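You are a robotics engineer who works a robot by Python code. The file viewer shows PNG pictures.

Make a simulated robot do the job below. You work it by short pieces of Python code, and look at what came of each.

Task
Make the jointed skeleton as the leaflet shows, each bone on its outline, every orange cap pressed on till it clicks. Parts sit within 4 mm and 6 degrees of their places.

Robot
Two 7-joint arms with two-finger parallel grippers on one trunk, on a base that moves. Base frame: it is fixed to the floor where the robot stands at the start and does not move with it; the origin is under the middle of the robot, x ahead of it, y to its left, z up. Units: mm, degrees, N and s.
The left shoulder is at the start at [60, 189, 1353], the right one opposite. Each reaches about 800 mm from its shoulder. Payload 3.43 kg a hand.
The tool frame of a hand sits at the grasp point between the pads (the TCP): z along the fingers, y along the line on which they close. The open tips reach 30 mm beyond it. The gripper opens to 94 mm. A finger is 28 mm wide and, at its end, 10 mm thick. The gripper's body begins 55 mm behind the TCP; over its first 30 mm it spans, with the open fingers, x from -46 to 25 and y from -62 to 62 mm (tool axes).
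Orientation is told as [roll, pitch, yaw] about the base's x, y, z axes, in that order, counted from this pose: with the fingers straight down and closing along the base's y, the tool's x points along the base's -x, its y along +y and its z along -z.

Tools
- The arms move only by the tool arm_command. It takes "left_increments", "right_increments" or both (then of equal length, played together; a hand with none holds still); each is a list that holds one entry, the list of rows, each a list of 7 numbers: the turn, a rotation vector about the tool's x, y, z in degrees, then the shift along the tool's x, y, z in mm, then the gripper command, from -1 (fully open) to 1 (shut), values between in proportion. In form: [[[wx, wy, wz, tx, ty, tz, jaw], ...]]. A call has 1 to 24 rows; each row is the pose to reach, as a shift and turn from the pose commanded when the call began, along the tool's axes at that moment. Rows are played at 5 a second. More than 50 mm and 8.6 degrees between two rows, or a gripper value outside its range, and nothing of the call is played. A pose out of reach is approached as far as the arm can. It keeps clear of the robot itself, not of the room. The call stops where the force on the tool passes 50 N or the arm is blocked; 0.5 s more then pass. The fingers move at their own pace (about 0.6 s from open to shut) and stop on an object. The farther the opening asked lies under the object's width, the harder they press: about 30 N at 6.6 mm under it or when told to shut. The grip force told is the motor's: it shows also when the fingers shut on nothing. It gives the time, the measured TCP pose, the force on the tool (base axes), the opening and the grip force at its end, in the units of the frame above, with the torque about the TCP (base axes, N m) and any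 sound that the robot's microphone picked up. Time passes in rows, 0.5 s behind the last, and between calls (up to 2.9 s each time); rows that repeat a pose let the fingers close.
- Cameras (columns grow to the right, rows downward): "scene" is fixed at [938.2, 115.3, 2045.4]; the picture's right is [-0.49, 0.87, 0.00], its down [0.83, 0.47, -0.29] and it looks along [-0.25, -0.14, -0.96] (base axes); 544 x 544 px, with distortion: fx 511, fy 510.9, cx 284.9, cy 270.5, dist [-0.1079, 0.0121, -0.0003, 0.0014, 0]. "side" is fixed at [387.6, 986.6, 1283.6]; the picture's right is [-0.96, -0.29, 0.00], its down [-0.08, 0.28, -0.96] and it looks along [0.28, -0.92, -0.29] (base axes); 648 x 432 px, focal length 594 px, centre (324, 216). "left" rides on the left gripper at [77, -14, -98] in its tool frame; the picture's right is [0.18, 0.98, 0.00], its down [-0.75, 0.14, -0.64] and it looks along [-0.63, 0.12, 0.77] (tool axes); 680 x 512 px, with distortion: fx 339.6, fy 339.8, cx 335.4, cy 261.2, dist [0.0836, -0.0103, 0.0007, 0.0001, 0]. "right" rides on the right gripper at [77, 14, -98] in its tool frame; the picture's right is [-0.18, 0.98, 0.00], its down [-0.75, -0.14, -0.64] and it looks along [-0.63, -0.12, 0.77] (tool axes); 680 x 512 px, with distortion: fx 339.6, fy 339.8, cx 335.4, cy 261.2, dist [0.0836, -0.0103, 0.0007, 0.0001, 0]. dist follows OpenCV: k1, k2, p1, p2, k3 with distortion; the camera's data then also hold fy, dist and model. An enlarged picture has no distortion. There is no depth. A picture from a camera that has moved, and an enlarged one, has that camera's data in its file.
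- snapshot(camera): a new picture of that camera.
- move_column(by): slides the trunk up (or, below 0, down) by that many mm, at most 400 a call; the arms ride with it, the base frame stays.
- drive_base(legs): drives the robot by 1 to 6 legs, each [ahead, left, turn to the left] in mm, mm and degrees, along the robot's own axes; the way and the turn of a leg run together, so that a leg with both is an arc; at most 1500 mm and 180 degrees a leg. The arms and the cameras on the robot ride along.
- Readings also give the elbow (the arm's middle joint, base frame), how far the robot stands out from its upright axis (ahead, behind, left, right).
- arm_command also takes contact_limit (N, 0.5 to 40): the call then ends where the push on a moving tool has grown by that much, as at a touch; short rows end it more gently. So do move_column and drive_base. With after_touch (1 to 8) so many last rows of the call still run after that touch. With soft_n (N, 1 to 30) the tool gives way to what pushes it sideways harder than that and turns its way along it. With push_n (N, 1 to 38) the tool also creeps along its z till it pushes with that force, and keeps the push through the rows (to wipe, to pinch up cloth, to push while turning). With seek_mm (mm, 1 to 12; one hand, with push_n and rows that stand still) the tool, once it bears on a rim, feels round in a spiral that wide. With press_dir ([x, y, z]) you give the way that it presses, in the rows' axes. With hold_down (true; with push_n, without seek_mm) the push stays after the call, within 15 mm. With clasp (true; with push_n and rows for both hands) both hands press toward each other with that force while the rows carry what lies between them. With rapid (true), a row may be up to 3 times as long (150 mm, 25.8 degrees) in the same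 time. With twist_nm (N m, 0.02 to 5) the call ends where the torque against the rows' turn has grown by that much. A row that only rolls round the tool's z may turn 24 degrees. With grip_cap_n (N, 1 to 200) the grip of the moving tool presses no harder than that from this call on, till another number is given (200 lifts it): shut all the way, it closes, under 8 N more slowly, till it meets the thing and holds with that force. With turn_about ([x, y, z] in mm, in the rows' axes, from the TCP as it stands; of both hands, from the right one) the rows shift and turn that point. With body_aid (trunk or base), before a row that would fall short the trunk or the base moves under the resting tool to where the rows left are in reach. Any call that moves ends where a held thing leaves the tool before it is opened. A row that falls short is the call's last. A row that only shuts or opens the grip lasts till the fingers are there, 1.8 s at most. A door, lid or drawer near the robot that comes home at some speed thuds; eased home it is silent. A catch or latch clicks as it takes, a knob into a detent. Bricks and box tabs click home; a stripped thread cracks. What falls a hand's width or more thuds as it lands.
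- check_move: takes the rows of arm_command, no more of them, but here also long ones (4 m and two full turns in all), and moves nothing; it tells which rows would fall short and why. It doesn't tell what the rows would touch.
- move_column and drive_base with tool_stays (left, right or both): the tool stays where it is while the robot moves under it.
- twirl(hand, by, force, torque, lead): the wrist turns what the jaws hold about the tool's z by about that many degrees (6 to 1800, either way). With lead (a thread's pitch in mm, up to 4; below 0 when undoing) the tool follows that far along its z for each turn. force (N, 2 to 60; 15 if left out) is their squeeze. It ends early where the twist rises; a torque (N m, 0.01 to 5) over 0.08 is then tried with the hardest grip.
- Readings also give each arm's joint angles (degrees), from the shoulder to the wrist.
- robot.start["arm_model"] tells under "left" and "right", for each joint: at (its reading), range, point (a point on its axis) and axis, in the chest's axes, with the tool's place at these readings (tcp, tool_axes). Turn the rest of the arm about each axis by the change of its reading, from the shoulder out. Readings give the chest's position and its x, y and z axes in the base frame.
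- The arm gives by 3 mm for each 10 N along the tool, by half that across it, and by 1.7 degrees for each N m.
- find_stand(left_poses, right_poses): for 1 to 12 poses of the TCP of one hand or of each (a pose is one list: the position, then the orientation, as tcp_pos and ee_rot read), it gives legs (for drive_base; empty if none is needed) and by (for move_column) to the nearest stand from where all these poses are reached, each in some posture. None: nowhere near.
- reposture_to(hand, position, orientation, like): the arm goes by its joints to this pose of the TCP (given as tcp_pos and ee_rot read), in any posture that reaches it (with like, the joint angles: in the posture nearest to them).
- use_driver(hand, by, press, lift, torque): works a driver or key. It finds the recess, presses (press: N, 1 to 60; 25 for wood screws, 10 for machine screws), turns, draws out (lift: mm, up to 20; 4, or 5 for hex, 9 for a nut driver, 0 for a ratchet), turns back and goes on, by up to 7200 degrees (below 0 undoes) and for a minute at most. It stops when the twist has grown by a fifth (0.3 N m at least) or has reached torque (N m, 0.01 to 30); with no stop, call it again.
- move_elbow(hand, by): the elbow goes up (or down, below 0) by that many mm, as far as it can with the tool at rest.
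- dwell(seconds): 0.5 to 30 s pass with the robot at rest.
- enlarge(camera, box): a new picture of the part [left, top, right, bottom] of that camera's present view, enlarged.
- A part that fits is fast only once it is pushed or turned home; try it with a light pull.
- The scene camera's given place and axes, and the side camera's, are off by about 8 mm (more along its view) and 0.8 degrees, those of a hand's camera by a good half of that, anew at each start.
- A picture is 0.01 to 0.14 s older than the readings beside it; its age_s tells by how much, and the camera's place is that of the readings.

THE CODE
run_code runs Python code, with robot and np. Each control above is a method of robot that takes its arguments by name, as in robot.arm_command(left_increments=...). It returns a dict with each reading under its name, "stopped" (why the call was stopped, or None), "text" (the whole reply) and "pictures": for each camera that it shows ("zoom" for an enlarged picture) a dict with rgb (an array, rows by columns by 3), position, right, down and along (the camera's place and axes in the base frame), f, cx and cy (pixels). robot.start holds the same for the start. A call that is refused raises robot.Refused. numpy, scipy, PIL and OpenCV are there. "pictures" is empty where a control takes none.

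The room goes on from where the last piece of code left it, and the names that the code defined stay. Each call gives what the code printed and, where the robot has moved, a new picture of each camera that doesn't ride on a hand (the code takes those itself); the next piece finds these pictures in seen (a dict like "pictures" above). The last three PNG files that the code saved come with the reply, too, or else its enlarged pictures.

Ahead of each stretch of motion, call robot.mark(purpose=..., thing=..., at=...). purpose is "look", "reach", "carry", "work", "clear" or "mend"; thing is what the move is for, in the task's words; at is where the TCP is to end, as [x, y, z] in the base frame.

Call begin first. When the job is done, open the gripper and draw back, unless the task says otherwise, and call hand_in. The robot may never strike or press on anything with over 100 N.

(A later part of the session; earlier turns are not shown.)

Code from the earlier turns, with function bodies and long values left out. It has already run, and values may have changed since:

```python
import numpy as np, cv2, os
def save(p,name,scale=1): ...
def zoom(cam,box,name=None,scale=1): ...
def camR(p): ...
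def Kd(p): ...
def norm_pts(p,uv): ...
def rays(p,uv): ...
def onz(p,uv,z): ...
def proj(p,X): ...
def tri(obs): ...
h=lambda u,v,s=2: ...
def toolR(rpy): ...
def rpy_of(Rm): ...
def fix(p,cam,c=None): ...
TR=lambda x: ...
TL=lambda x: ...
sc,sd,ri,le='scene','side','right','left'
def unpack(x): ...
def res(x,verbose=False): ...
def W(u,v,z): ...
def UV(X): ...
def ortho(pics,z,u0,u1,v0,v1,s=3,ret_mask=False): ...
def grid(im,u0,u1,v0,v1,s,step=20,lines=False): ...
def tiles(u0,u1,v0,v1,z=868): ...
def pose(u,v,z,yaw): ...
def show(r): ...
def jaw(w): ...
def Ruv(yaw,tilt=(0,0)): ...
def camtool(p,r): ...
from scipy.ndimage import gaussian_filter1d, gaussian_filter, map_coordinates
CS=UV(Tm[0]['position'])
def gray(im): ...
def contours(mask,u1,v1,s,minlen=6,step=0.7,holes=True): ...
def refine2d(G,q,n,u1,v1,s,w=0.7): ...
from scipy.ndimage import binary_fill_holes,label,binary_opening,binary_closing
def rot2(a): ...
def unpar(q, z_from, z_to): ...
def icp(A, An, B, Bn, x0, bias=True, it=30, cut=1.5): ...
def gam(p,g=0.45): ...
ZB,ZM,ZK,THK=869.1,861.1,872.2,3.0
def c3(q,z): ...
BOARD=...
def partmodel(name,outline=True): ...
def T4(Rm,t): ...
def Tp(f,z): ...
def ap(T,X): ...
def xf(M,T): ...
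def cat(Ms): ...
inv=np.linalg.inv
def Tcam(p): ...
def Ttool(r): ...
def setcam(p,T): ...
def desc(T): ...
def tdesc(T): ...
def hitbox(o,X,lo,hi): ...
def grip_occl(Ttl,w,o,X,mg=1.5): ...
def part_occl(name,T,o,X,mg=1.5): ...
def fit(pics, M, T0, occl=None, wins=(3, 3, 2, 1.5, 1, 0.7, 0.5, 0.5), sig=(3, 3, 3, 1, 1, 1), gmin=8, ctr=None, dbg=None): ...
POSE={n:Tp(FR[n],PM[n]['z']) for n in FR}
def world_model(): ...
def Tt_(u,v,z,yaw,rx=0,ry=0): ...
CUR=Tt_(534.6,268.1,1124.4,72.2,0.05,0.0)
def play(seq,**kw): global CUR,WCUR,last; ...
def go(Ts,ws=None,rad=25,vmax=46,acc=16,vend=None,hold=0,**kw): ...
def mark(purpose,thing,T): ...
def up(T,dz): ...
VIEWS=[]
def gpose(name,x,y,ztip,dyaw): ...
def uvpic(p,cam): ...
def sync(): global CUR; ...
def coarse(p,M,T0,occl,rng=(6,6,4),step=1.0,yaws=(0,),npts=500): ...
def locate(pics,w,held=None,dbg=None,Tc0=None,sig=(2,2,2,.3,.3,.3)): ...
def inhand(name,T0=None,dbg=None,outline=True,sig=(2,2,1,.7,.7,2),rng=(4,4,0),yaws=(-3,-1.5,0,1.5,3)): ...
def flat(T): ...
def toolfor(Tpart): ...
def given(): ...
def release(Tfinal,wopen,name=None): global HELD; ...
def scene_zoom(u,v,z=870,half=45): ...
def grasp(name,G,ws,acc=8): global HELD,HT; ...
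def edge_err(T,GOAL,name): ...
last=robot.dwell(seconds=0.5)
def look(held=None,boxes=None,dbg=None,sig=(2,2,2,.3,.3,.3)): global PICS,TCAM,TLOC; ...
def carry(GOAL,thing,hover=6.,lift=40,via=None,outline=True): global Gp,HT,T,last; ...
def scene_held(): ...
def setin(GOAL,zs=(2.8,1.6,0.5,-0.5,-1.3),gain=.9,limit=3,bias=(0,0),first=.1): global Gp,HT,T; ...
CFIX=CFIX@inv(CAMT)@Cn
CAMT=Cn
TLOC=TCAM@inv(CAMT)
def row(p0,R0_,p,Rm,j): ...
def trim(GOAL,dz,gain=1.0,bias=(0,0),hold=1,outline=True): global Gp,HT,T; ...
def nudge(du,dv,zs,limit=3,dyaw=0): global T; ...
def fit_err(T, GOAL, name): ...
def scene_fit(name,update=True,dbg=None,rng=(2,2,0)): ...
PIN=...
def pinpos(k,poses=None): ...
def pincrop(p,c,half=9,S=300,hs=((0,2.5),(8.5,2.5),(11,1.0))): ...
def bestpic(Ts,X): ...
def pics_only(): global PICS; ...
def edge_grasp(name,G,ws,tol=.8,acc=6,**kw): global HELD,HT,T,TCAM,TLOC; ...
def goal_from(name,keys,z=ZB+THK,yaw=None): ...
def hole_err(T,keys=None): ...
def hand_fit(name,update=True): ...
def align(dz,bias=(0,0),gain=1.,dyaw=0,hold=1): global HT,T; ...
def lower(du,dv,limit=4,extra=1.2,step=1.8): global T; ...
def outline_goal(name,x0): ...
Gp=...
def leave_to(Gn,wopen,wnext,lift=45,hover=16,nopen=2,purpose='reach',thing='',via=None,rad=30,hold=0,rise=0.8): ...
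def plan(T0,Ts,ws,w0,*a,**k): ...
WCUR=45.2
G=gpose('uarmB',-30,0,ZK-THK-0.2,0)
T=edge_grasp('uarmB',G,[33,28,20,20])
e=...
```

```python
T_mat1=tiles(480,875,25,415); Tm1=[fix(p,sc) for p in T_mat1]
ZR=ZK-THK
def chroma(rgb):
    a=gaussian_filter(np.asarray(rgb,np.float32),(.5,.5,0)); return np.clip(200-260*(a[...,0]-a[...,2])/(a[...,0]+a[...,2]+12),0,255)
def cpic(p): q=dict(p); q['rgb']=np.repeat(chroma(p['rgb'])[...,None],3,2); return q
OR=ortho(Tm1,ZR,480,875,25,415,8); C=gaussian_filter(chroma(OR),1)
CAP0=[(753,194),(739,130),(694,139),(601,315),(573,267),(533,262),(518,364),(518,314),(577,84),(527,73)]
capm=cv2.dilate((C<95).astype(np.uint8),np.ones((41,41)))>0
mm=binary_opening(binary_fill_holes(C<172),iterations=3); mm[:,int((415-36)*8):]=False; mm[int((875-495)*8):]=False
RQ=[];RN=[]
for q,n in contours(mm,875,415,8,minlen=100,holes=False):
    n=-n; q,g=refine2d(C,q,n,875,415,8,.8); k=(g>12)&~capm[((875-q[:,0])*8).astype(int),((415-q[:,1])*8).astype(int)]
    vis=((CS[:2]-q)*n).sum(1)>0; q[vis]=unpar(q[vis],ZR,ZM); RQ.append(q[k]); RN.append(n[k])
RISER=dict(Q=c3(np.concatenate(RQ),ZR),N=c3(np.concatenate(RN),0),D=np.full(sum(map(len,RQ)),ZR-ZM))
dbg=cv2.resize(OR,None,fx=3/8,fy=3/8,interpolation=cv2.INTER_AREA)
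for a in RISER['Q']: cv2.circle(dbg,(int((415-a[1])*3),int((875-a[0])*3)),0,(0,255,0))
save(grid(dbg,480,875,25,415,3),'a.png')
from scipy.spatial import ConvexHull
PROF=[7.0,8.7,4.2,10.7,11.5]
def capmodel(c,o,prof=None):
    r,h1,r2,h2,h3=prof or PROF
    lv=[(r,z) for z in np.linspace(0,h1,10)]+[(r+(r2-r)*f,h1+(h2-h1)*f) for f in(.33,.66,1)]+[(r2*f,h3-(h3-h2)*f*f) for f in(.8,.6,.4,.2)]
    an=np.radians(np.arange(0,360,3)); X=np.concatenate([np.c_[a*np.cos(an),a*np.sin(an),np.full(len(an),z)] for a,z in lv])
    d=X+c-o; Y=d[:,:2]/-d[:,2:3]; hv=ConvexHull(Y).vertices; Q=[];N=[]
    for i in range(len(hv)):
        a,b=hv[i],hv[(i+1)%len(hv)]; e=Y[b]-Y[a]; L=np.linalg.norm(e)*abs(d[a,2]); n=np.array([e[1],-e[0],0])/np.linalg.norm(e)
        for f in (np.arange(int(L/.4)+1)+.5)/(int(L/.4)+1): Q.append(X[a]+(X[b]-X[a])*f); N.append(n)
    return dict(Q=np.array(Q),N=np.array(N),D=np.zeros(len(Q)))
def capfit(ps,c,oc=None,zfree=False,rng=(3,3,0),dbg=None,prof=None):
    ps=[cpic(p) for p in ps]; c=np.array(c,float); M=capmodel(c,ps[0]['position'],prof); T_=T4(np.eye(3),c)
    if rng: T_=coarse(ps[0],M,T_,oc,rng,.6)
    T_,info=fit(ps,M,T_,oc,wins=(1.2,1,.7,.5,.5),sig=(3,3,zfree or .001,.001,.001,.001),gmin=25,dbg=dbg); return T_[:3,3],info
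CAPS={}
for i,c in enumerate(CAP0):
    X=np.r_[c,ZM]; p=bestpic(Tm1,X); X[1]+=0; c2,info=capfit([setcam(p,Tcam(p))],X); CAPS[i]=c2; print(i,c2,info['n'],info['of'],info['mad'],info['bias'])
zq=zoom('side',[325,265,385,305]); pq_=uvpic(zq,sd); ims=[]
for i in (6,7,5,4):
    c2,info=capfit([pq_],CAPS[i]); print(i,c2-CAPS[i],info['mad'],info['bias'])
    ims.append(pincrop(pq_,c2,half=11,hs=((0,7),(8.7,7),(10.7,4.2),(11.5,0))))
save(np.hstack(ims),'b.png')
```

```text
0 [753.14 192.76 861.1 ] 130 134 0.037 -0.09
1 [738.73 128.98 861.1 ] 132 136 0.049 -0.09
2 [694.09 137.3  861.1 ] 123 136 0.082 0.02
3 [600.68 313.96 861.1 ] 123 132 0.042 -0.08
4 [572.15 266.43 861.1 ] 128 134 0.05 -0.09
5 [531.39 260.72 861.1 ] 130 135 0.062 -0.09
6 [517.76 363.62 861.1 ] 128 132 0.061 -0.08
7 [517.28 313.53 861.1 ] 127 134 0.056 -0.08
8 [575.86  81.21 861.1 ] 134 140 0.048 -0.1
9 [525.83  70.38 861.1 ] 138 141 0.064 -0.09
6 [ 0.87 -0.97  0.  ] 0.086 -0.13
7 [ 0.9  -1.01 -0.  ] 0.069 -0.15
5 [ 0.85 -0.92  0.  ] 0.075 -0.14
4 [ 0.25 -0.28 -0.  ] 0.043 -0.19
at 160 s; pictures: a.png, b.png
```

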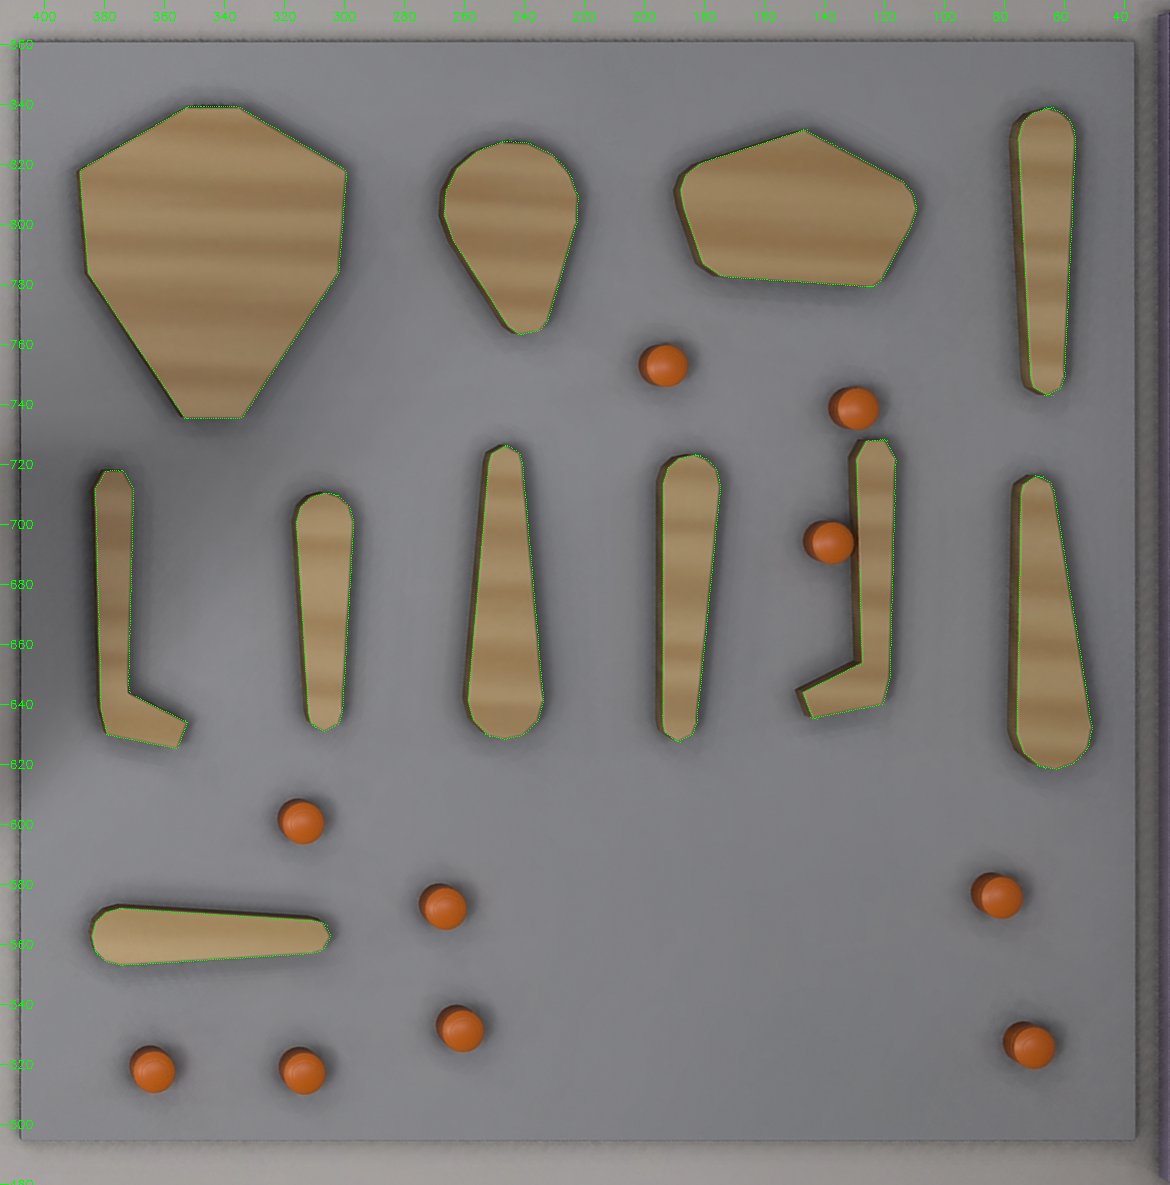

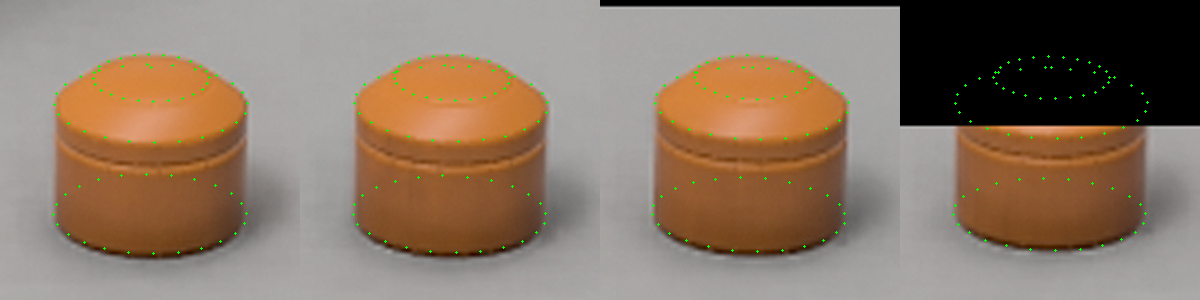

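```python
sync(); Tf=flat(T); Tf[2,3]=ZB+THK; release(Tf,38)
CAPPED={}; CAPT=None   # caps on pins; held cap's base centre in the tool frame
def cyl_occl(c,o,X,r=8.5,h=12.5):
    hit=np.zeros(len(X),bool)
    for z in np.linspace(0,h,5):
        t=(c[2]+z-o[2])/(X[:,2]-o[2]); Y=o+(X-o)*t[:,None]; hit|=(np.linalg.norm(Y[:,:2]-c[:2],axis=1)<r)&(t<1.003)
    return hit
def look2(where,skip=None,dbg=None):
    global PICS,TCAM,TLOC
    pics_only(); p=PICS[0]; w=last['right_gripper_width']
    Tc=Tcam(p)@CFIX; Tc[:3,3]+=[.4,-1.,-2.9]; Tt=Tc@inv(CAMT); o=Tc[:3,3]
    blockers=([ap(Tt,CAPT)] if CAPT is not None else [])+list(CAPPED.values())
    if where=='mat':
        ps=[cpic(setcam(q,Tc)) for q in PICS]; M=RISER; keep=np.ones(len(M['Q']),bool)
        for c in CAPS.values(): keep&=~cyl_occl(c,o,M['Q'],9)&~cyl_occl(c,o,M['Q']-[0,0,8],9)
        M=cat([{k:M[k][keep] for k in M}]+[xf(capmodel(c,o),T4(np.eye(3),c)) for i,c in CAPS.items() if i!=skip]); gmin=12
    else:
        ps=[setcam(q,Tc) for q in PICS]; Ms=[]
        for n in [None]+list(POSE):
            M=BOARD if n is None else xf(partmodel(n,False),POSE[n]); keep=np.ones(len(M['Q']),bool)
            for m_ in POSE:
                if m_!=n and (n is None or POSE[m_][2,3]>POSE[n][2,3]+1): keep&=~part_occl(m_,POSE[m_],o,M['Q'],.35 if n is None and POSE[m_][2,3]>ZB+1 else 1.5)
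            for k in PIN: keep&=~cyl_occl(pinpos(k),o,M['Q'],3.5,11)
            Ms.append({k:M[k][keep] for k in M})
        M=cat(Ms); gmin=15
    def oc(o,X):
        hit=grip_occl(Tt,w,o,X)
        for c in blockers: hit|=cyl_occl(c,o,X,10)
        return hit
    T_=coarse(ps[0],M,np.eye(4),oc,(5,5,4))
    T_,info=fit(ps,M,T_,oc,ctr=Tt[:3,3],sig=(2,2,2,.25,.25,.25),dbg=dbg,wins=(1.5,1.5,1,1,.7,.5,.5),gmin=gmin)
    TCAM=inv(T_)@Tc; TLOC=TCAM@inv(CAMT)
    print(' n',info['n'],info['of'],info['mad'],info['sd'][:3],'located',tdesc(TLOC),'-cmd',(tdesc(TLOC)-tdesc(CUR))[[0,1,2,5]],'-given',(tdesc(TLOC)-tdesc(Tcam(p)@CFIX@inv(CAMT)))[:3])
    VIEWS.append(dict(pics=PICS,Tc=TCAM,cur=CUR.copy(),w=w,held='cap',pose=dict(POSE))); return info
def cap_here(c,zfree=False,rng=(3,3,0),dbg=None):
    ps=[setcam(q,TCAM) for q in PICS[::-1]]
    return capfit(ps,c,lambda o,X:grip_occl(TLOC,last['right_gripper_width'],o,X,1.0),zfree,rng,dbg)
def capgrip(i,yaw,xo): c=CAPS[i]; d=rot2(yaw)@[xo,0]; return Tt_(c[0]+d[0],c[1]+d[1],ZM+2.5+30,yaw)
THING='upper arm bone'; I=0; G=capgrip(I,0,5)
leave_to(G,38,26,thing='orange cap',hover=14,lift=46,hold=0,rise=1.2); THING='orange cap'
BOX=([200,110,470,313],)
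look2('mat',skip=I,dbg='a.png'); c,info=cap_here(CAPS[I],dbg='b.png'); print(c-CAPS[I],info)
```

```text
rows 16
t 164.9 stop None | uvz [753.08 194.41 907.1 ] rot [0.  0.1 0.8] F [0.0, -0.4, -0.1] M [0.0, 0.05, -0.03] w 25.3 g 0.0
   > right joints allow a turn about the tool's z of: [150.0, -190.0]
 n 1580 1642 0.09 [0.06 0.05 0.05] located [754.7  194.35 905.04  -0.    -0.2    0.5 ] -cmd [-3.44  1.59 -2.56  0.5 ] -given [ 0.41 -0.01 -3.58]
[-0.04 -0.03 -0.  ] {'n': 270, 'of': 290, 'mad': 0.092, 'bias': np.float64(-0.13), 'sd': array([0.05, 0.05, 0.  , 0.  , 0.  , 0.  ])}
at 165 s; pictures: scene, side, a.png, b.png
```

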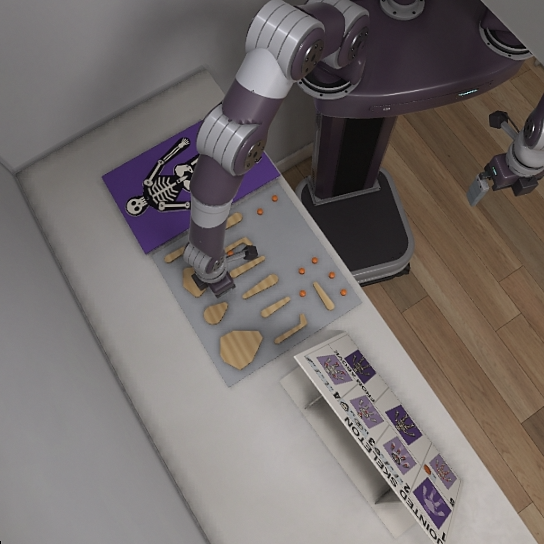

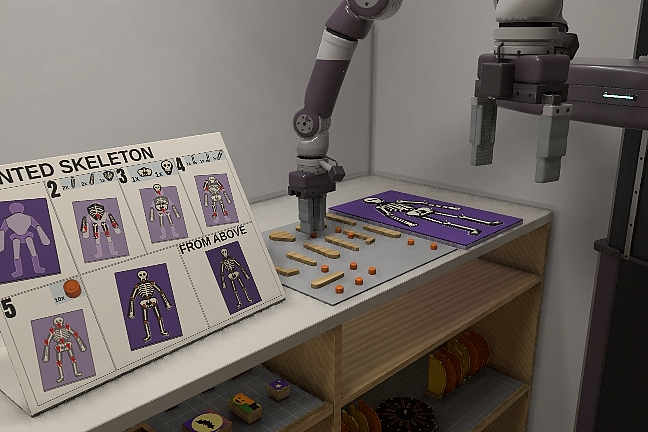

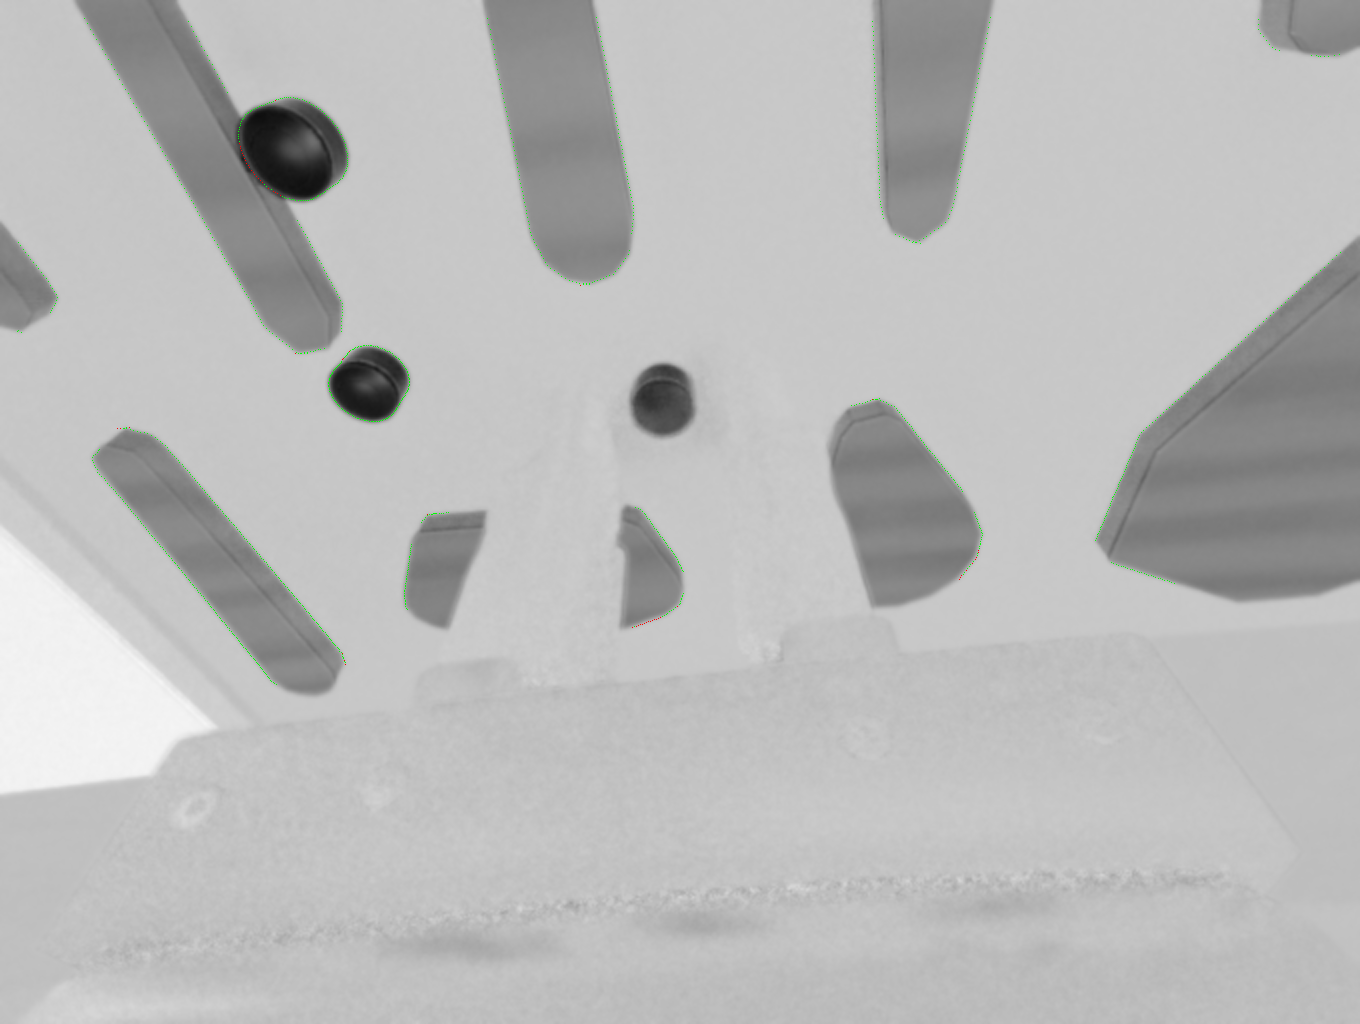

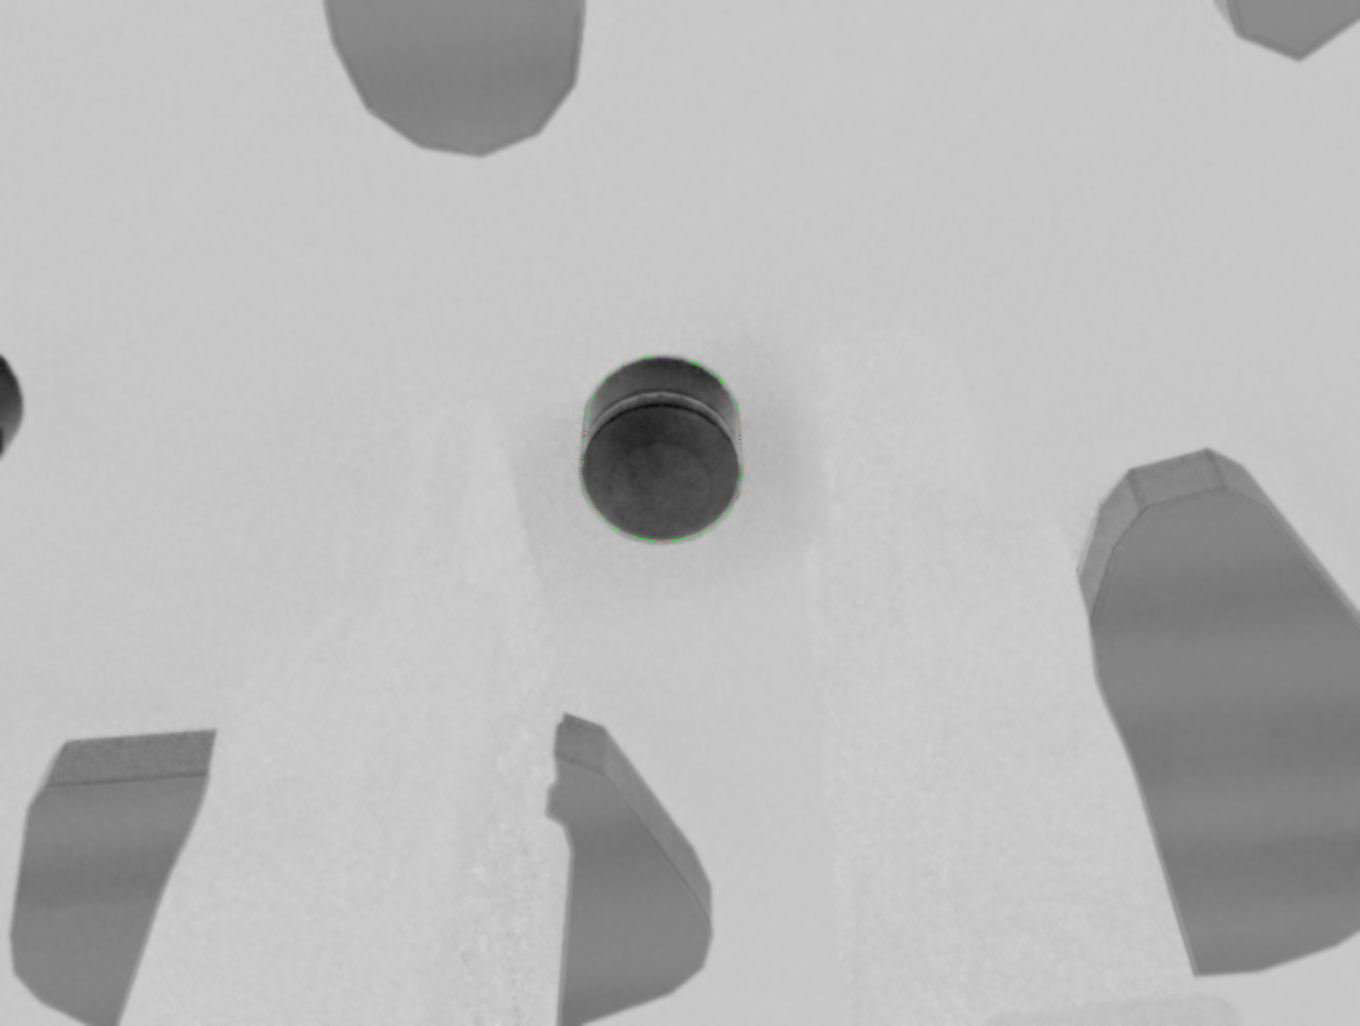

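```python
def cap_grasp(i,G):
    global CAPT
    sync(); g=tdesc(G); a=tdesc(CUR); G=Tt_(g[0],g[1],g[2],a[5])
    play(plan(CUR,[G],[WCUR],WCUR,acc=7)+[(G,w) for w in (WCUR,19,13,6,6)])
    c0=CAPS.pop(i); CAPT=ap(inv(G),c0); look2('mat')
    c,info=cap_here(c0); CAPT=ap(inv(TLOC),c); print(' cap in tool',CAPT,info['n'],info['of'],info['mad'])
def cap_err(key):
    e=ap(TLOC,CAPT)-pinpos(key)-[0,0,THK]; print(' cap-pin (z above the bone)',e); return e
def cap_carry(key,hover=11.5,lift=40,yaw=None):
    global Gp,CAPT
    sync(); a=tdesc(CUR); yaw=a[5] if yaw is None else yaw; Gp=Tt_(0,0,0,yaw); Gp[:3,3]=pinpos(key)+[0,0,THK]-Gp[:3,:3]@CAPT
    mark('carry','orange cap',Gp); go([up(CUR,lift),up(Gp,lift-8),up(Gp,hover)],rad=28,vend=5,hold=2)
    look2('board'); c,info=cap_here(ap(TLOC,CAPT),rng=(1.2,1.2,0)); d=ap(inv(TLOC),c)-CAPT; print(' slip in hand',d,info['n'],info['of'])
    if np.abs(d).max()<2 and info['n']>.5*info['of']: CAPT=CAPT+d
    return cap_err(key)
cap_grasp(I,G); save(gam(PICS[1],.7),'b.png',1.2)
if 11<last['right_gripper_width']<15:
    KEY='neck'; e=cap_carry(KEY); save(gam(PICS[1],.6),'a.png',1.5)
    for n in ('rib','skull','uarmA','uarmB'): hand_fit(n,False)
```

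```text
t 166.9 stop None | uvz [755.76 192.77 898.4 ] rot [-0.1  0.3  0.1] F [0.3, 0.5, -0.2] M [-0.03, 0.0, -0.03] w 12.9 g 28.4
   > right joints allow a turn about the tool's z of: [150.0, -190.0]
 n 1376 1440 0.079 [0.06 0.04 0.05] located [758.13 192.08 894.86  -0.11   0.14   0.02] -cmd [-0.01 -0.68  1.26 -0.48] -given [ 0.28 -0.01 -1.77]
 cap in tool [ 5.34  0.08 33.78] 95 110 0.061
rows 16
t 170.2 stop None | uvz [ 800.7  -100.91  922.  ] rot [-0.1 -0.1  0.1] F [0.8, -0.3, 0.1] M [0.0, -0.01, -0.04] w 12.9 g 28.9
   > right joints allow a turn about the tool's z of: [190.0, -150.0]
 n 2016 2048 0.054 [0.07 0.1  0.08] located [ 803.2  -102.53  918.51   -0.22    0.13    0.11] -cmd [ 2.44 -0.48  1.14  0.09] -given [ 1.44  0.3  -3.19]
 slip in hand [-0.08  0.07 -0.  ] 89 108
 cap-pin (z above the bone) [ 2.44 -0.54 12.65]
 hand rib [0.   0.04 0.04] 1244 1244 [0.02 0.03 0.05] 
 hand skull [-0.04 -0.35  0.2 ] 36 144 [0.16 0.35 0.84] weak
 hand uarmA [ 0.08 -0.04  0.09] 239 239 [0.05 0.06 0.16] 
 hand uarmB [-0.31  0.28  0.63] 381 381 [0.04 0.04 0.08]
at 170 s; pictures: scene, side, b.png, a.png
```

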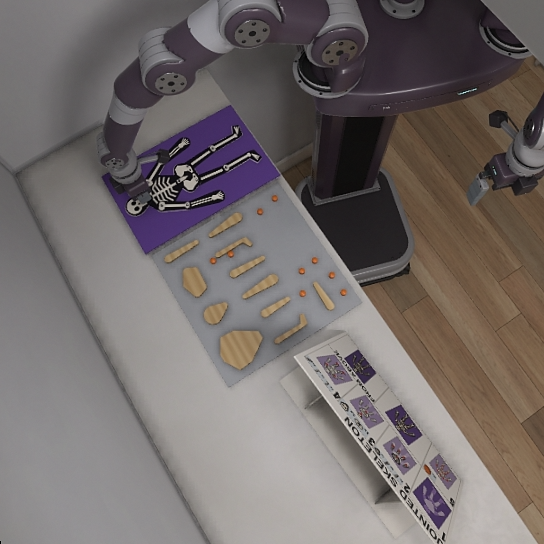

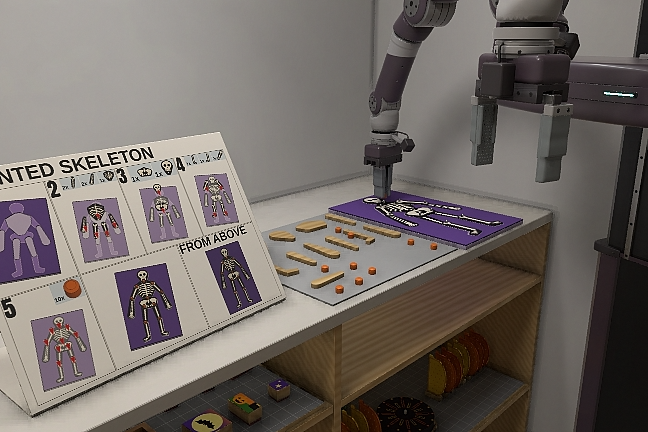

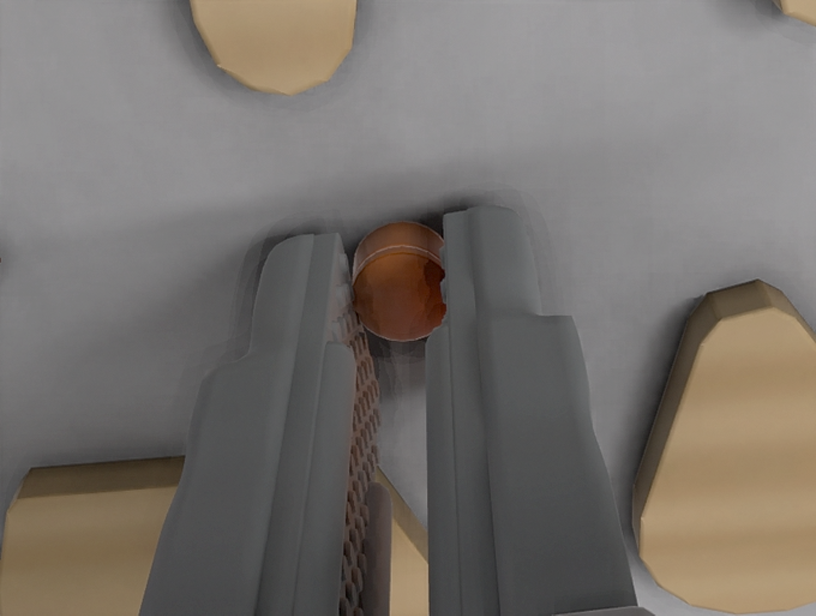

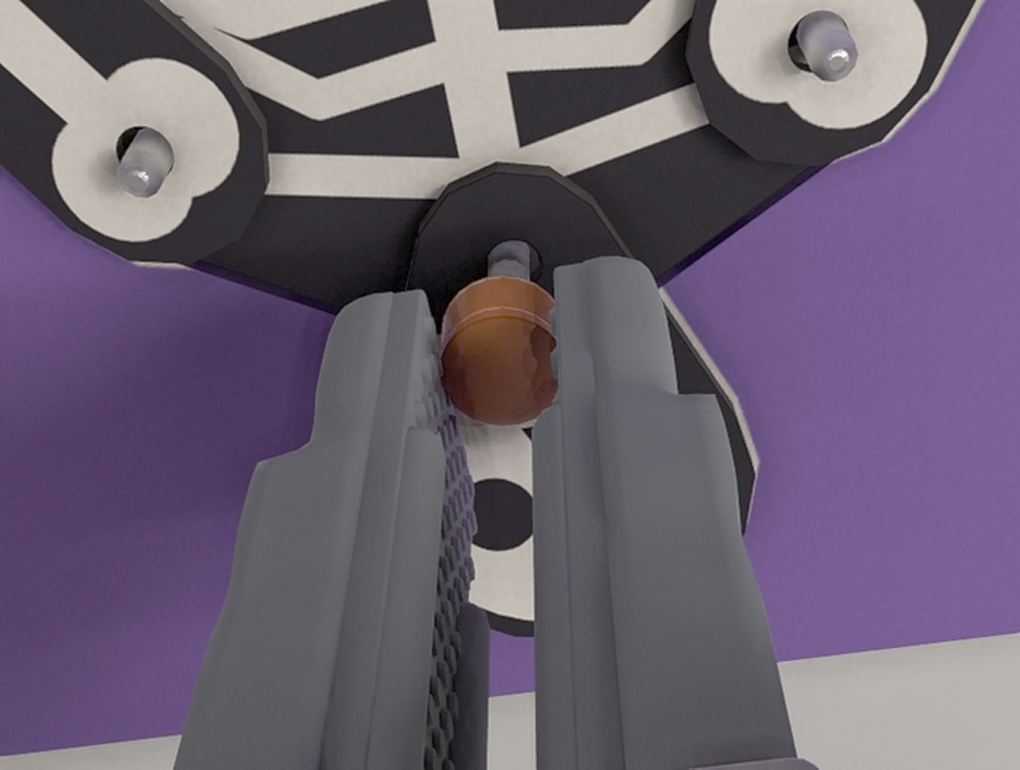

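```python
for n in ('uarmB',): hand_fit(n)
def cap_align(key,dz=8.6,gain=1.,bias=(0,0),hold=1):
    e=ap(TLOC,CAPT)-pinpos(key)-[0,0,THK]; sync(); a=tdesc(CUR); d=np.r_[-gain*e[:2]+bias,dz-e[2],0,0,0]
    play([(Tt_(*(a+f*d)[[0,1,2,5,3,4]]),WCUR) for f in [.6,1]+[1]*hold]); look2('board'); return cap_err(key)
e=cap_align(KEY)
if np.linalg.norm(e[:2])<1.2:
    sync(); a=tdesc(CUR); mark('work','orange cap',Gp)
    r=play([(Tt_(a[0]-.7*e[0],a[1]-.7*e[1],a[2]-z,a[5]),WCUR) for z in np.r_[.5,np.arange(1.5,e[2]+1.5,1.2)]],contact_limit=4)
    look2('board'); e=cap_err(KEY); c,info=cap_here(ap(TLOC,CAPT),rng=(1.2,1.2,0)); print(ap(inv(TLOC),c)-CAPT)
save(gam(PICS[1],.6),'a.png',1.5); zoom('side',[355,175,415,215],'b.png',1.5);
```

```text
hand uarmB [-0.31  0.28  0.63] 381 381 [0.04 0.04 0.08] 
t 170.9 stop None | uvz [ 798.96 -101.26  918.8 ] rot [-0.1 -0.1  0.1] F [-0.2, 0.6, 0.4] M [0.0, 0.02, -0.02] w 12.9 g 28.5
   > right joints allow a turn about the tool's z of: [190.0, -150.0]
 n 2133 2158 0.043 [0.06 0.08 0.07] located [ 801.32 -102.47  914.97   -0.11    0.15    0.13] -cmd [ 0.56 -0.47  0.5   0.02] -given [ 0.16 -1.8  -2.99]
 cap-pin (z above the bone) [ 0.56 -0.41  9.11]
t 173.4 stop stopped in row 9 (right hand): the force on the tool changed by as much as was asked; the commanded pose now lies on the row's line, as far along as the tool got | uvz [799.87 -99.99 909.8 ] rot [-0.1 -0.1  0.1] F [0.9, -0.1, 0.3] M [0.0, -0.02, -0.01] w 12.9 g 28.9
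   > right joints allow a turn about the tool's z of: [190.0, -150.0]
   > stopped in row 9 (right hand): the force on the tool changed by as much as was asked; the commanded pose now lies on the row's line, as far along as the tool got
 n 2201 2221 0.072 [0.05 0.07 0.07] located [ 801.3  -101.71  907.56   -0.47    0.14    0.23] -cmd [0.37 0.46 2.5  0.1 ] -given [ 0.22 -0.01 -2.91]
 cap-pin (z above the bone) [0.54 0.12 1.7 ]
[ 0.32 -0.05  0.  ]
at 173 s; pictures: scene, side, a.png, b.png
```

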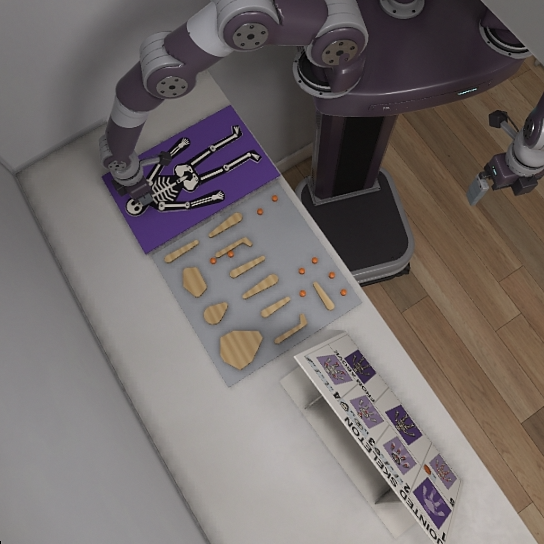

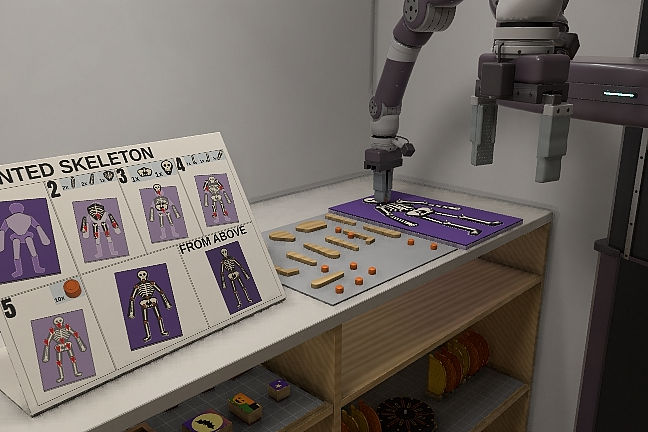

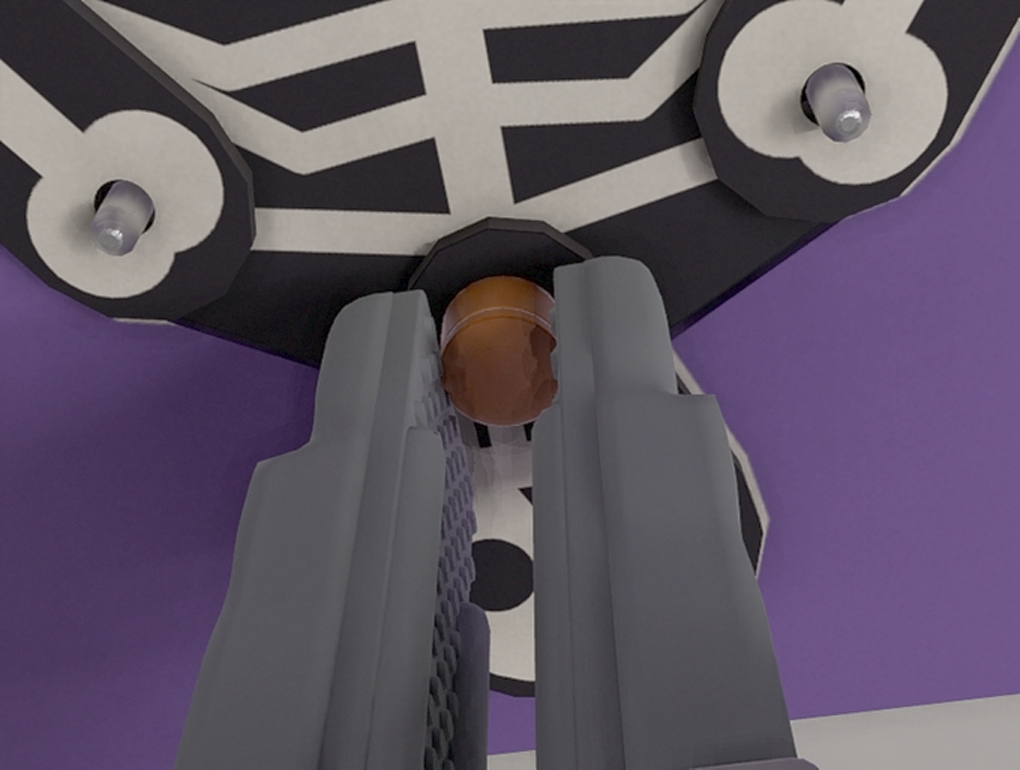

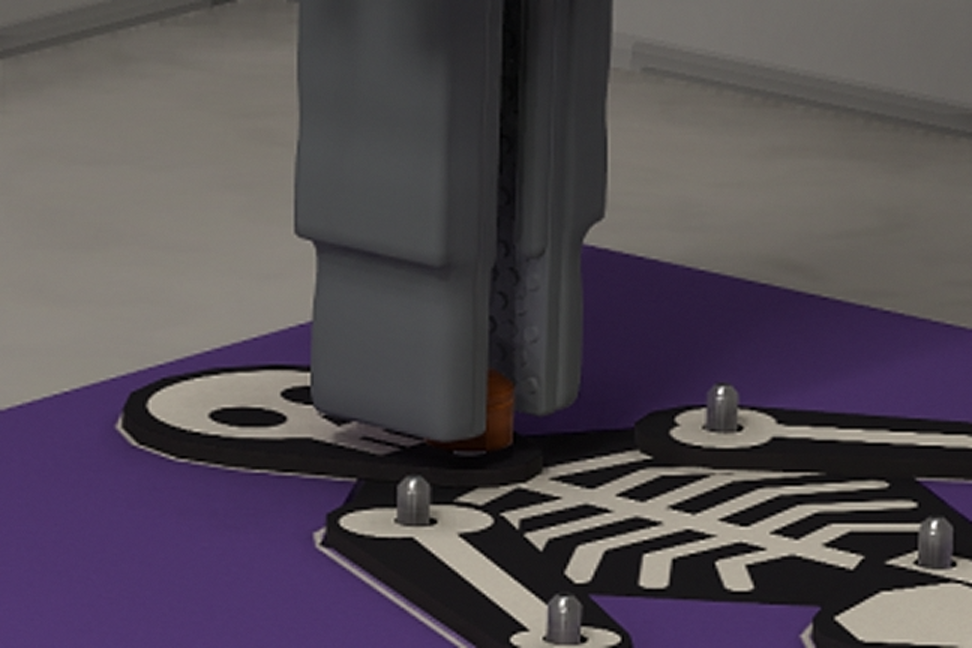

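```python
sync()
r=play([(CUR.copy(),WCUR)]*4,push_n=18); print([k for k in r.keys()])
look2('board'); e=cap_err(KEY); c,info=cap_here(ap(TLOC,CAPT),rng=(1.2,1.2,0)); print(ap(inv(TLOC),c)-CAPT)
save(gam(PICS[1],.6),'a.png',1.5); zoom('side',[355,175,415,215],'b.png',1.5);
```

```text
t 174.3 stop None | uvz [ 798.56 -101.14  908.2 ] rot [-0.1 -0.1  0.1] F [0.2, 1.6, 18.4] M [0.08, 0.1, 0.01] w 12.9 g 28.8
   > right joints allow a turn about the tool's z of: [190.0, -150.0]
   > heard: snap
['stopped', 'text', 'clock', 'left_tcp_pos', 'left_ee_rot', 'left_wrist_force', 'left_mean force', 'left_moment', 'left_gripper_width', 'left_grip_force', 'left_joint angles', 'left_elbow', 'right_tcp_pos', 'right_ee_rot', 'right_wrist_force', 'right_mean force', 'right_moment', 'right_gripper_width', 'right_grip_force', 'right_joint angles', 'right_elbow', "right joints allow a turn about the tool's z of", 'trunk travel left (down, up)', 'robot x, y, heading', 'stands out', 'chest position', 'chest axes', 'heard', 'pictures']
 n 2211 2231 0.077 [0.05 0.07 0.07] located [ 801.02 -101.94  906.04   -0.59   -0.03    0.17] -cmd [-0.29 -0.22 -1.52 -0.06] -given [ 0.56 -0.23 -3.2 ]
 cap-pin (z above the bone) [ 0.36 -0.17  0.16]
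[ 0.31 -0.05  0.  ]
at 174 s; pictures: scene, side, a.png, b.png
```

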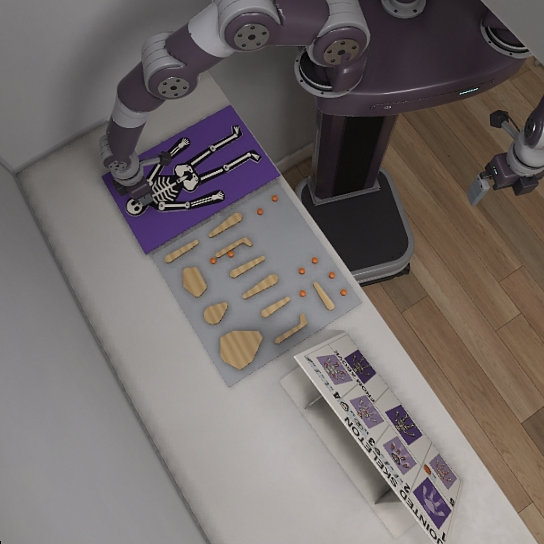

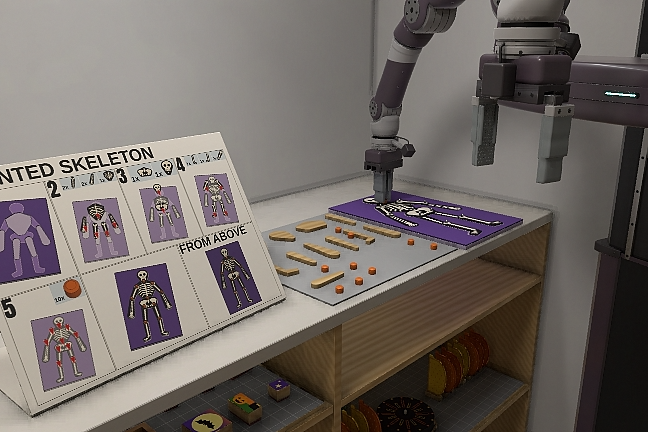

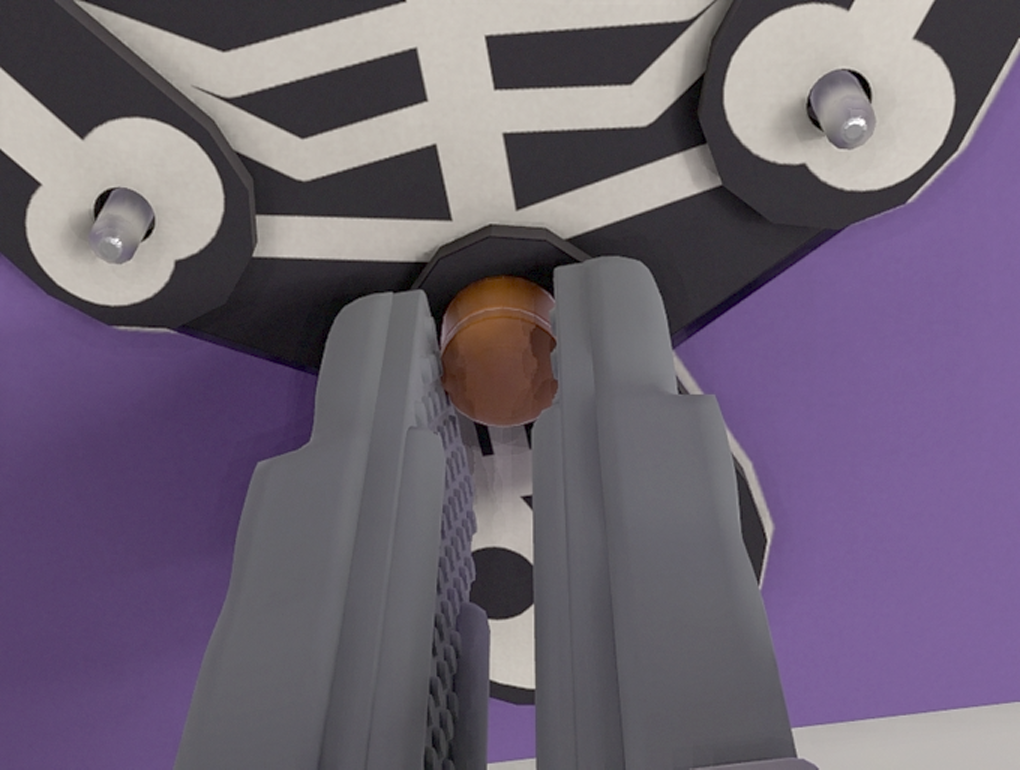

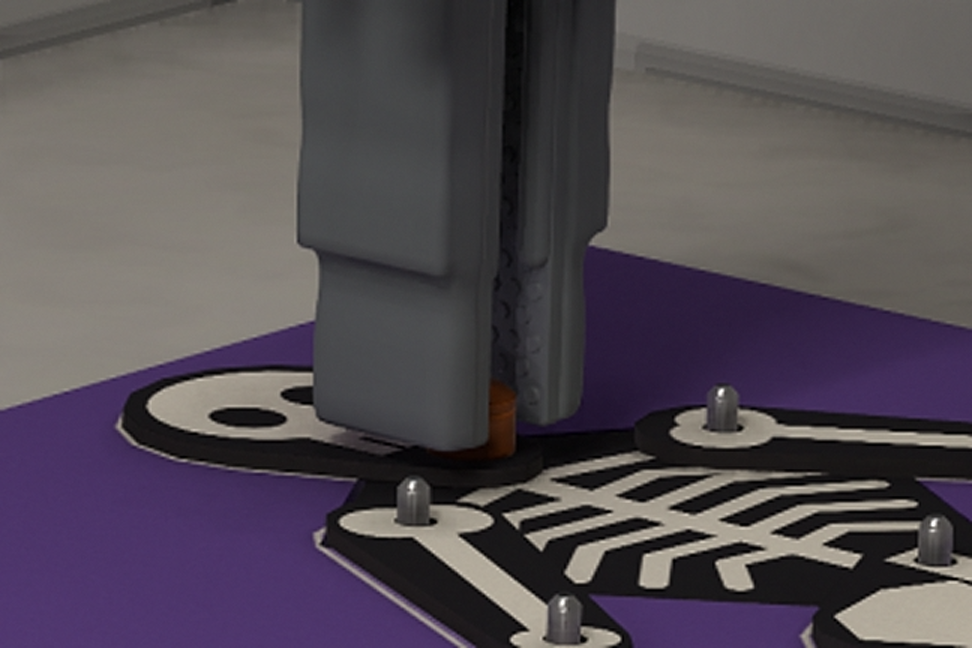

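```python
last=robot.dwell(seconds=0.5); show(last); print(last.get('right_mean force'))
look2('board'); e=cap_err(KEY)
```

```text
t 174.8 stop None | uvz [ 798.65 -101.32  908.2 ] rot [-0.1 -0.1  0.1] F [0.4, 1.5, 17.3] M [0.1, 0.08, -0.04] w 12.9 g 28.8
[-0.03, 2.12, 17.37]
 n 2201 2230 0.081 [0.05 0.08 0.07] located [ 801.   -101.82  906.08   -0.74   -0.03    0.21] -cmd [-0.3  -0.1  -1.48 -0.02] -given [ 0.45 -0.01 -3.19]
 cap-pin (z above the bone) [ 0.34 -0.14  0.2 ]
at 175 s; pictures: scene, side, 416_zoom.png
```

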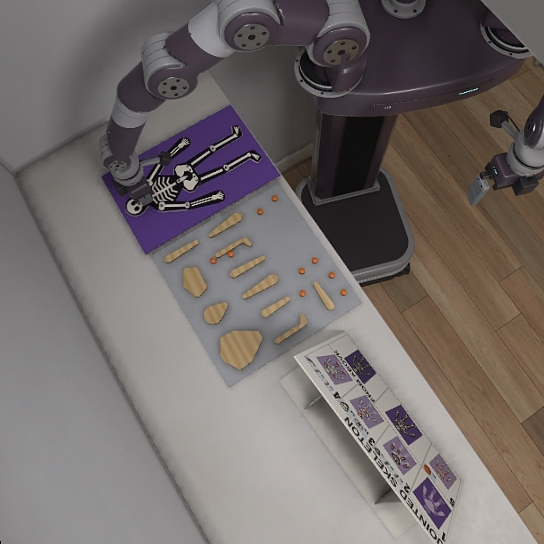

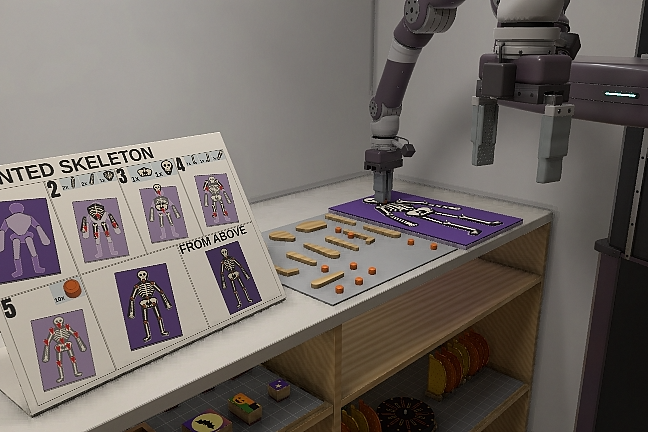

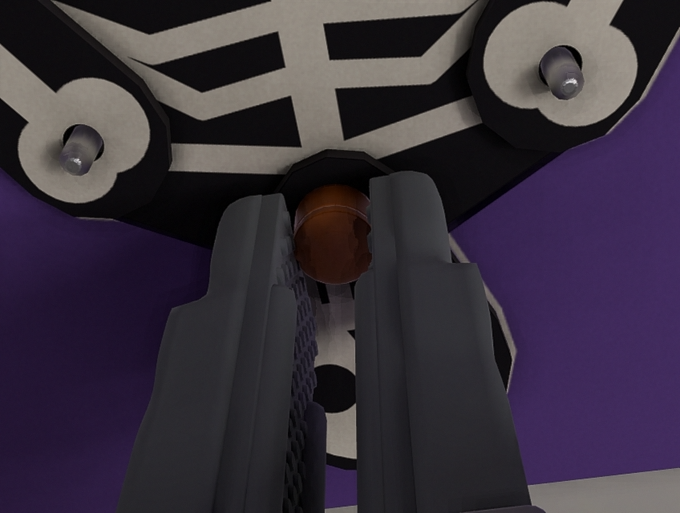

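```python
sync(); mark('work','orange cap',up(CUR,1))
r=play([(up(CUR,z),WCUR) for z in (2,4,4)])
look2('board'); e=cap_err(KEY)
```

```text
t 175.5 stop None | uvz [ 798.78 -101.13  908.4 ] rot [-0.1 -0.1  0.1] F [-0.5, -1.0, 11.8] M [0.0, 0.03, -0.04] w 12.9 g 28.2
   > right joints allow a turn about the tool's z of: [190.0, -150.0]
 n 2191 2234 0.078 [0.05 0.07 0.07] located [ 801.01 -101.69  906.29   -0.77    0.08    0.2 ] -cmd [ 0.01  0.12 -3.79 -0.  ] -given [ 0.48 -0.13 -3.11]
 cap-pin (z above the bone) [ 0.28 -0.04  0.42]
at 176 s; pictures: scene, side, 420_zoom.png
```

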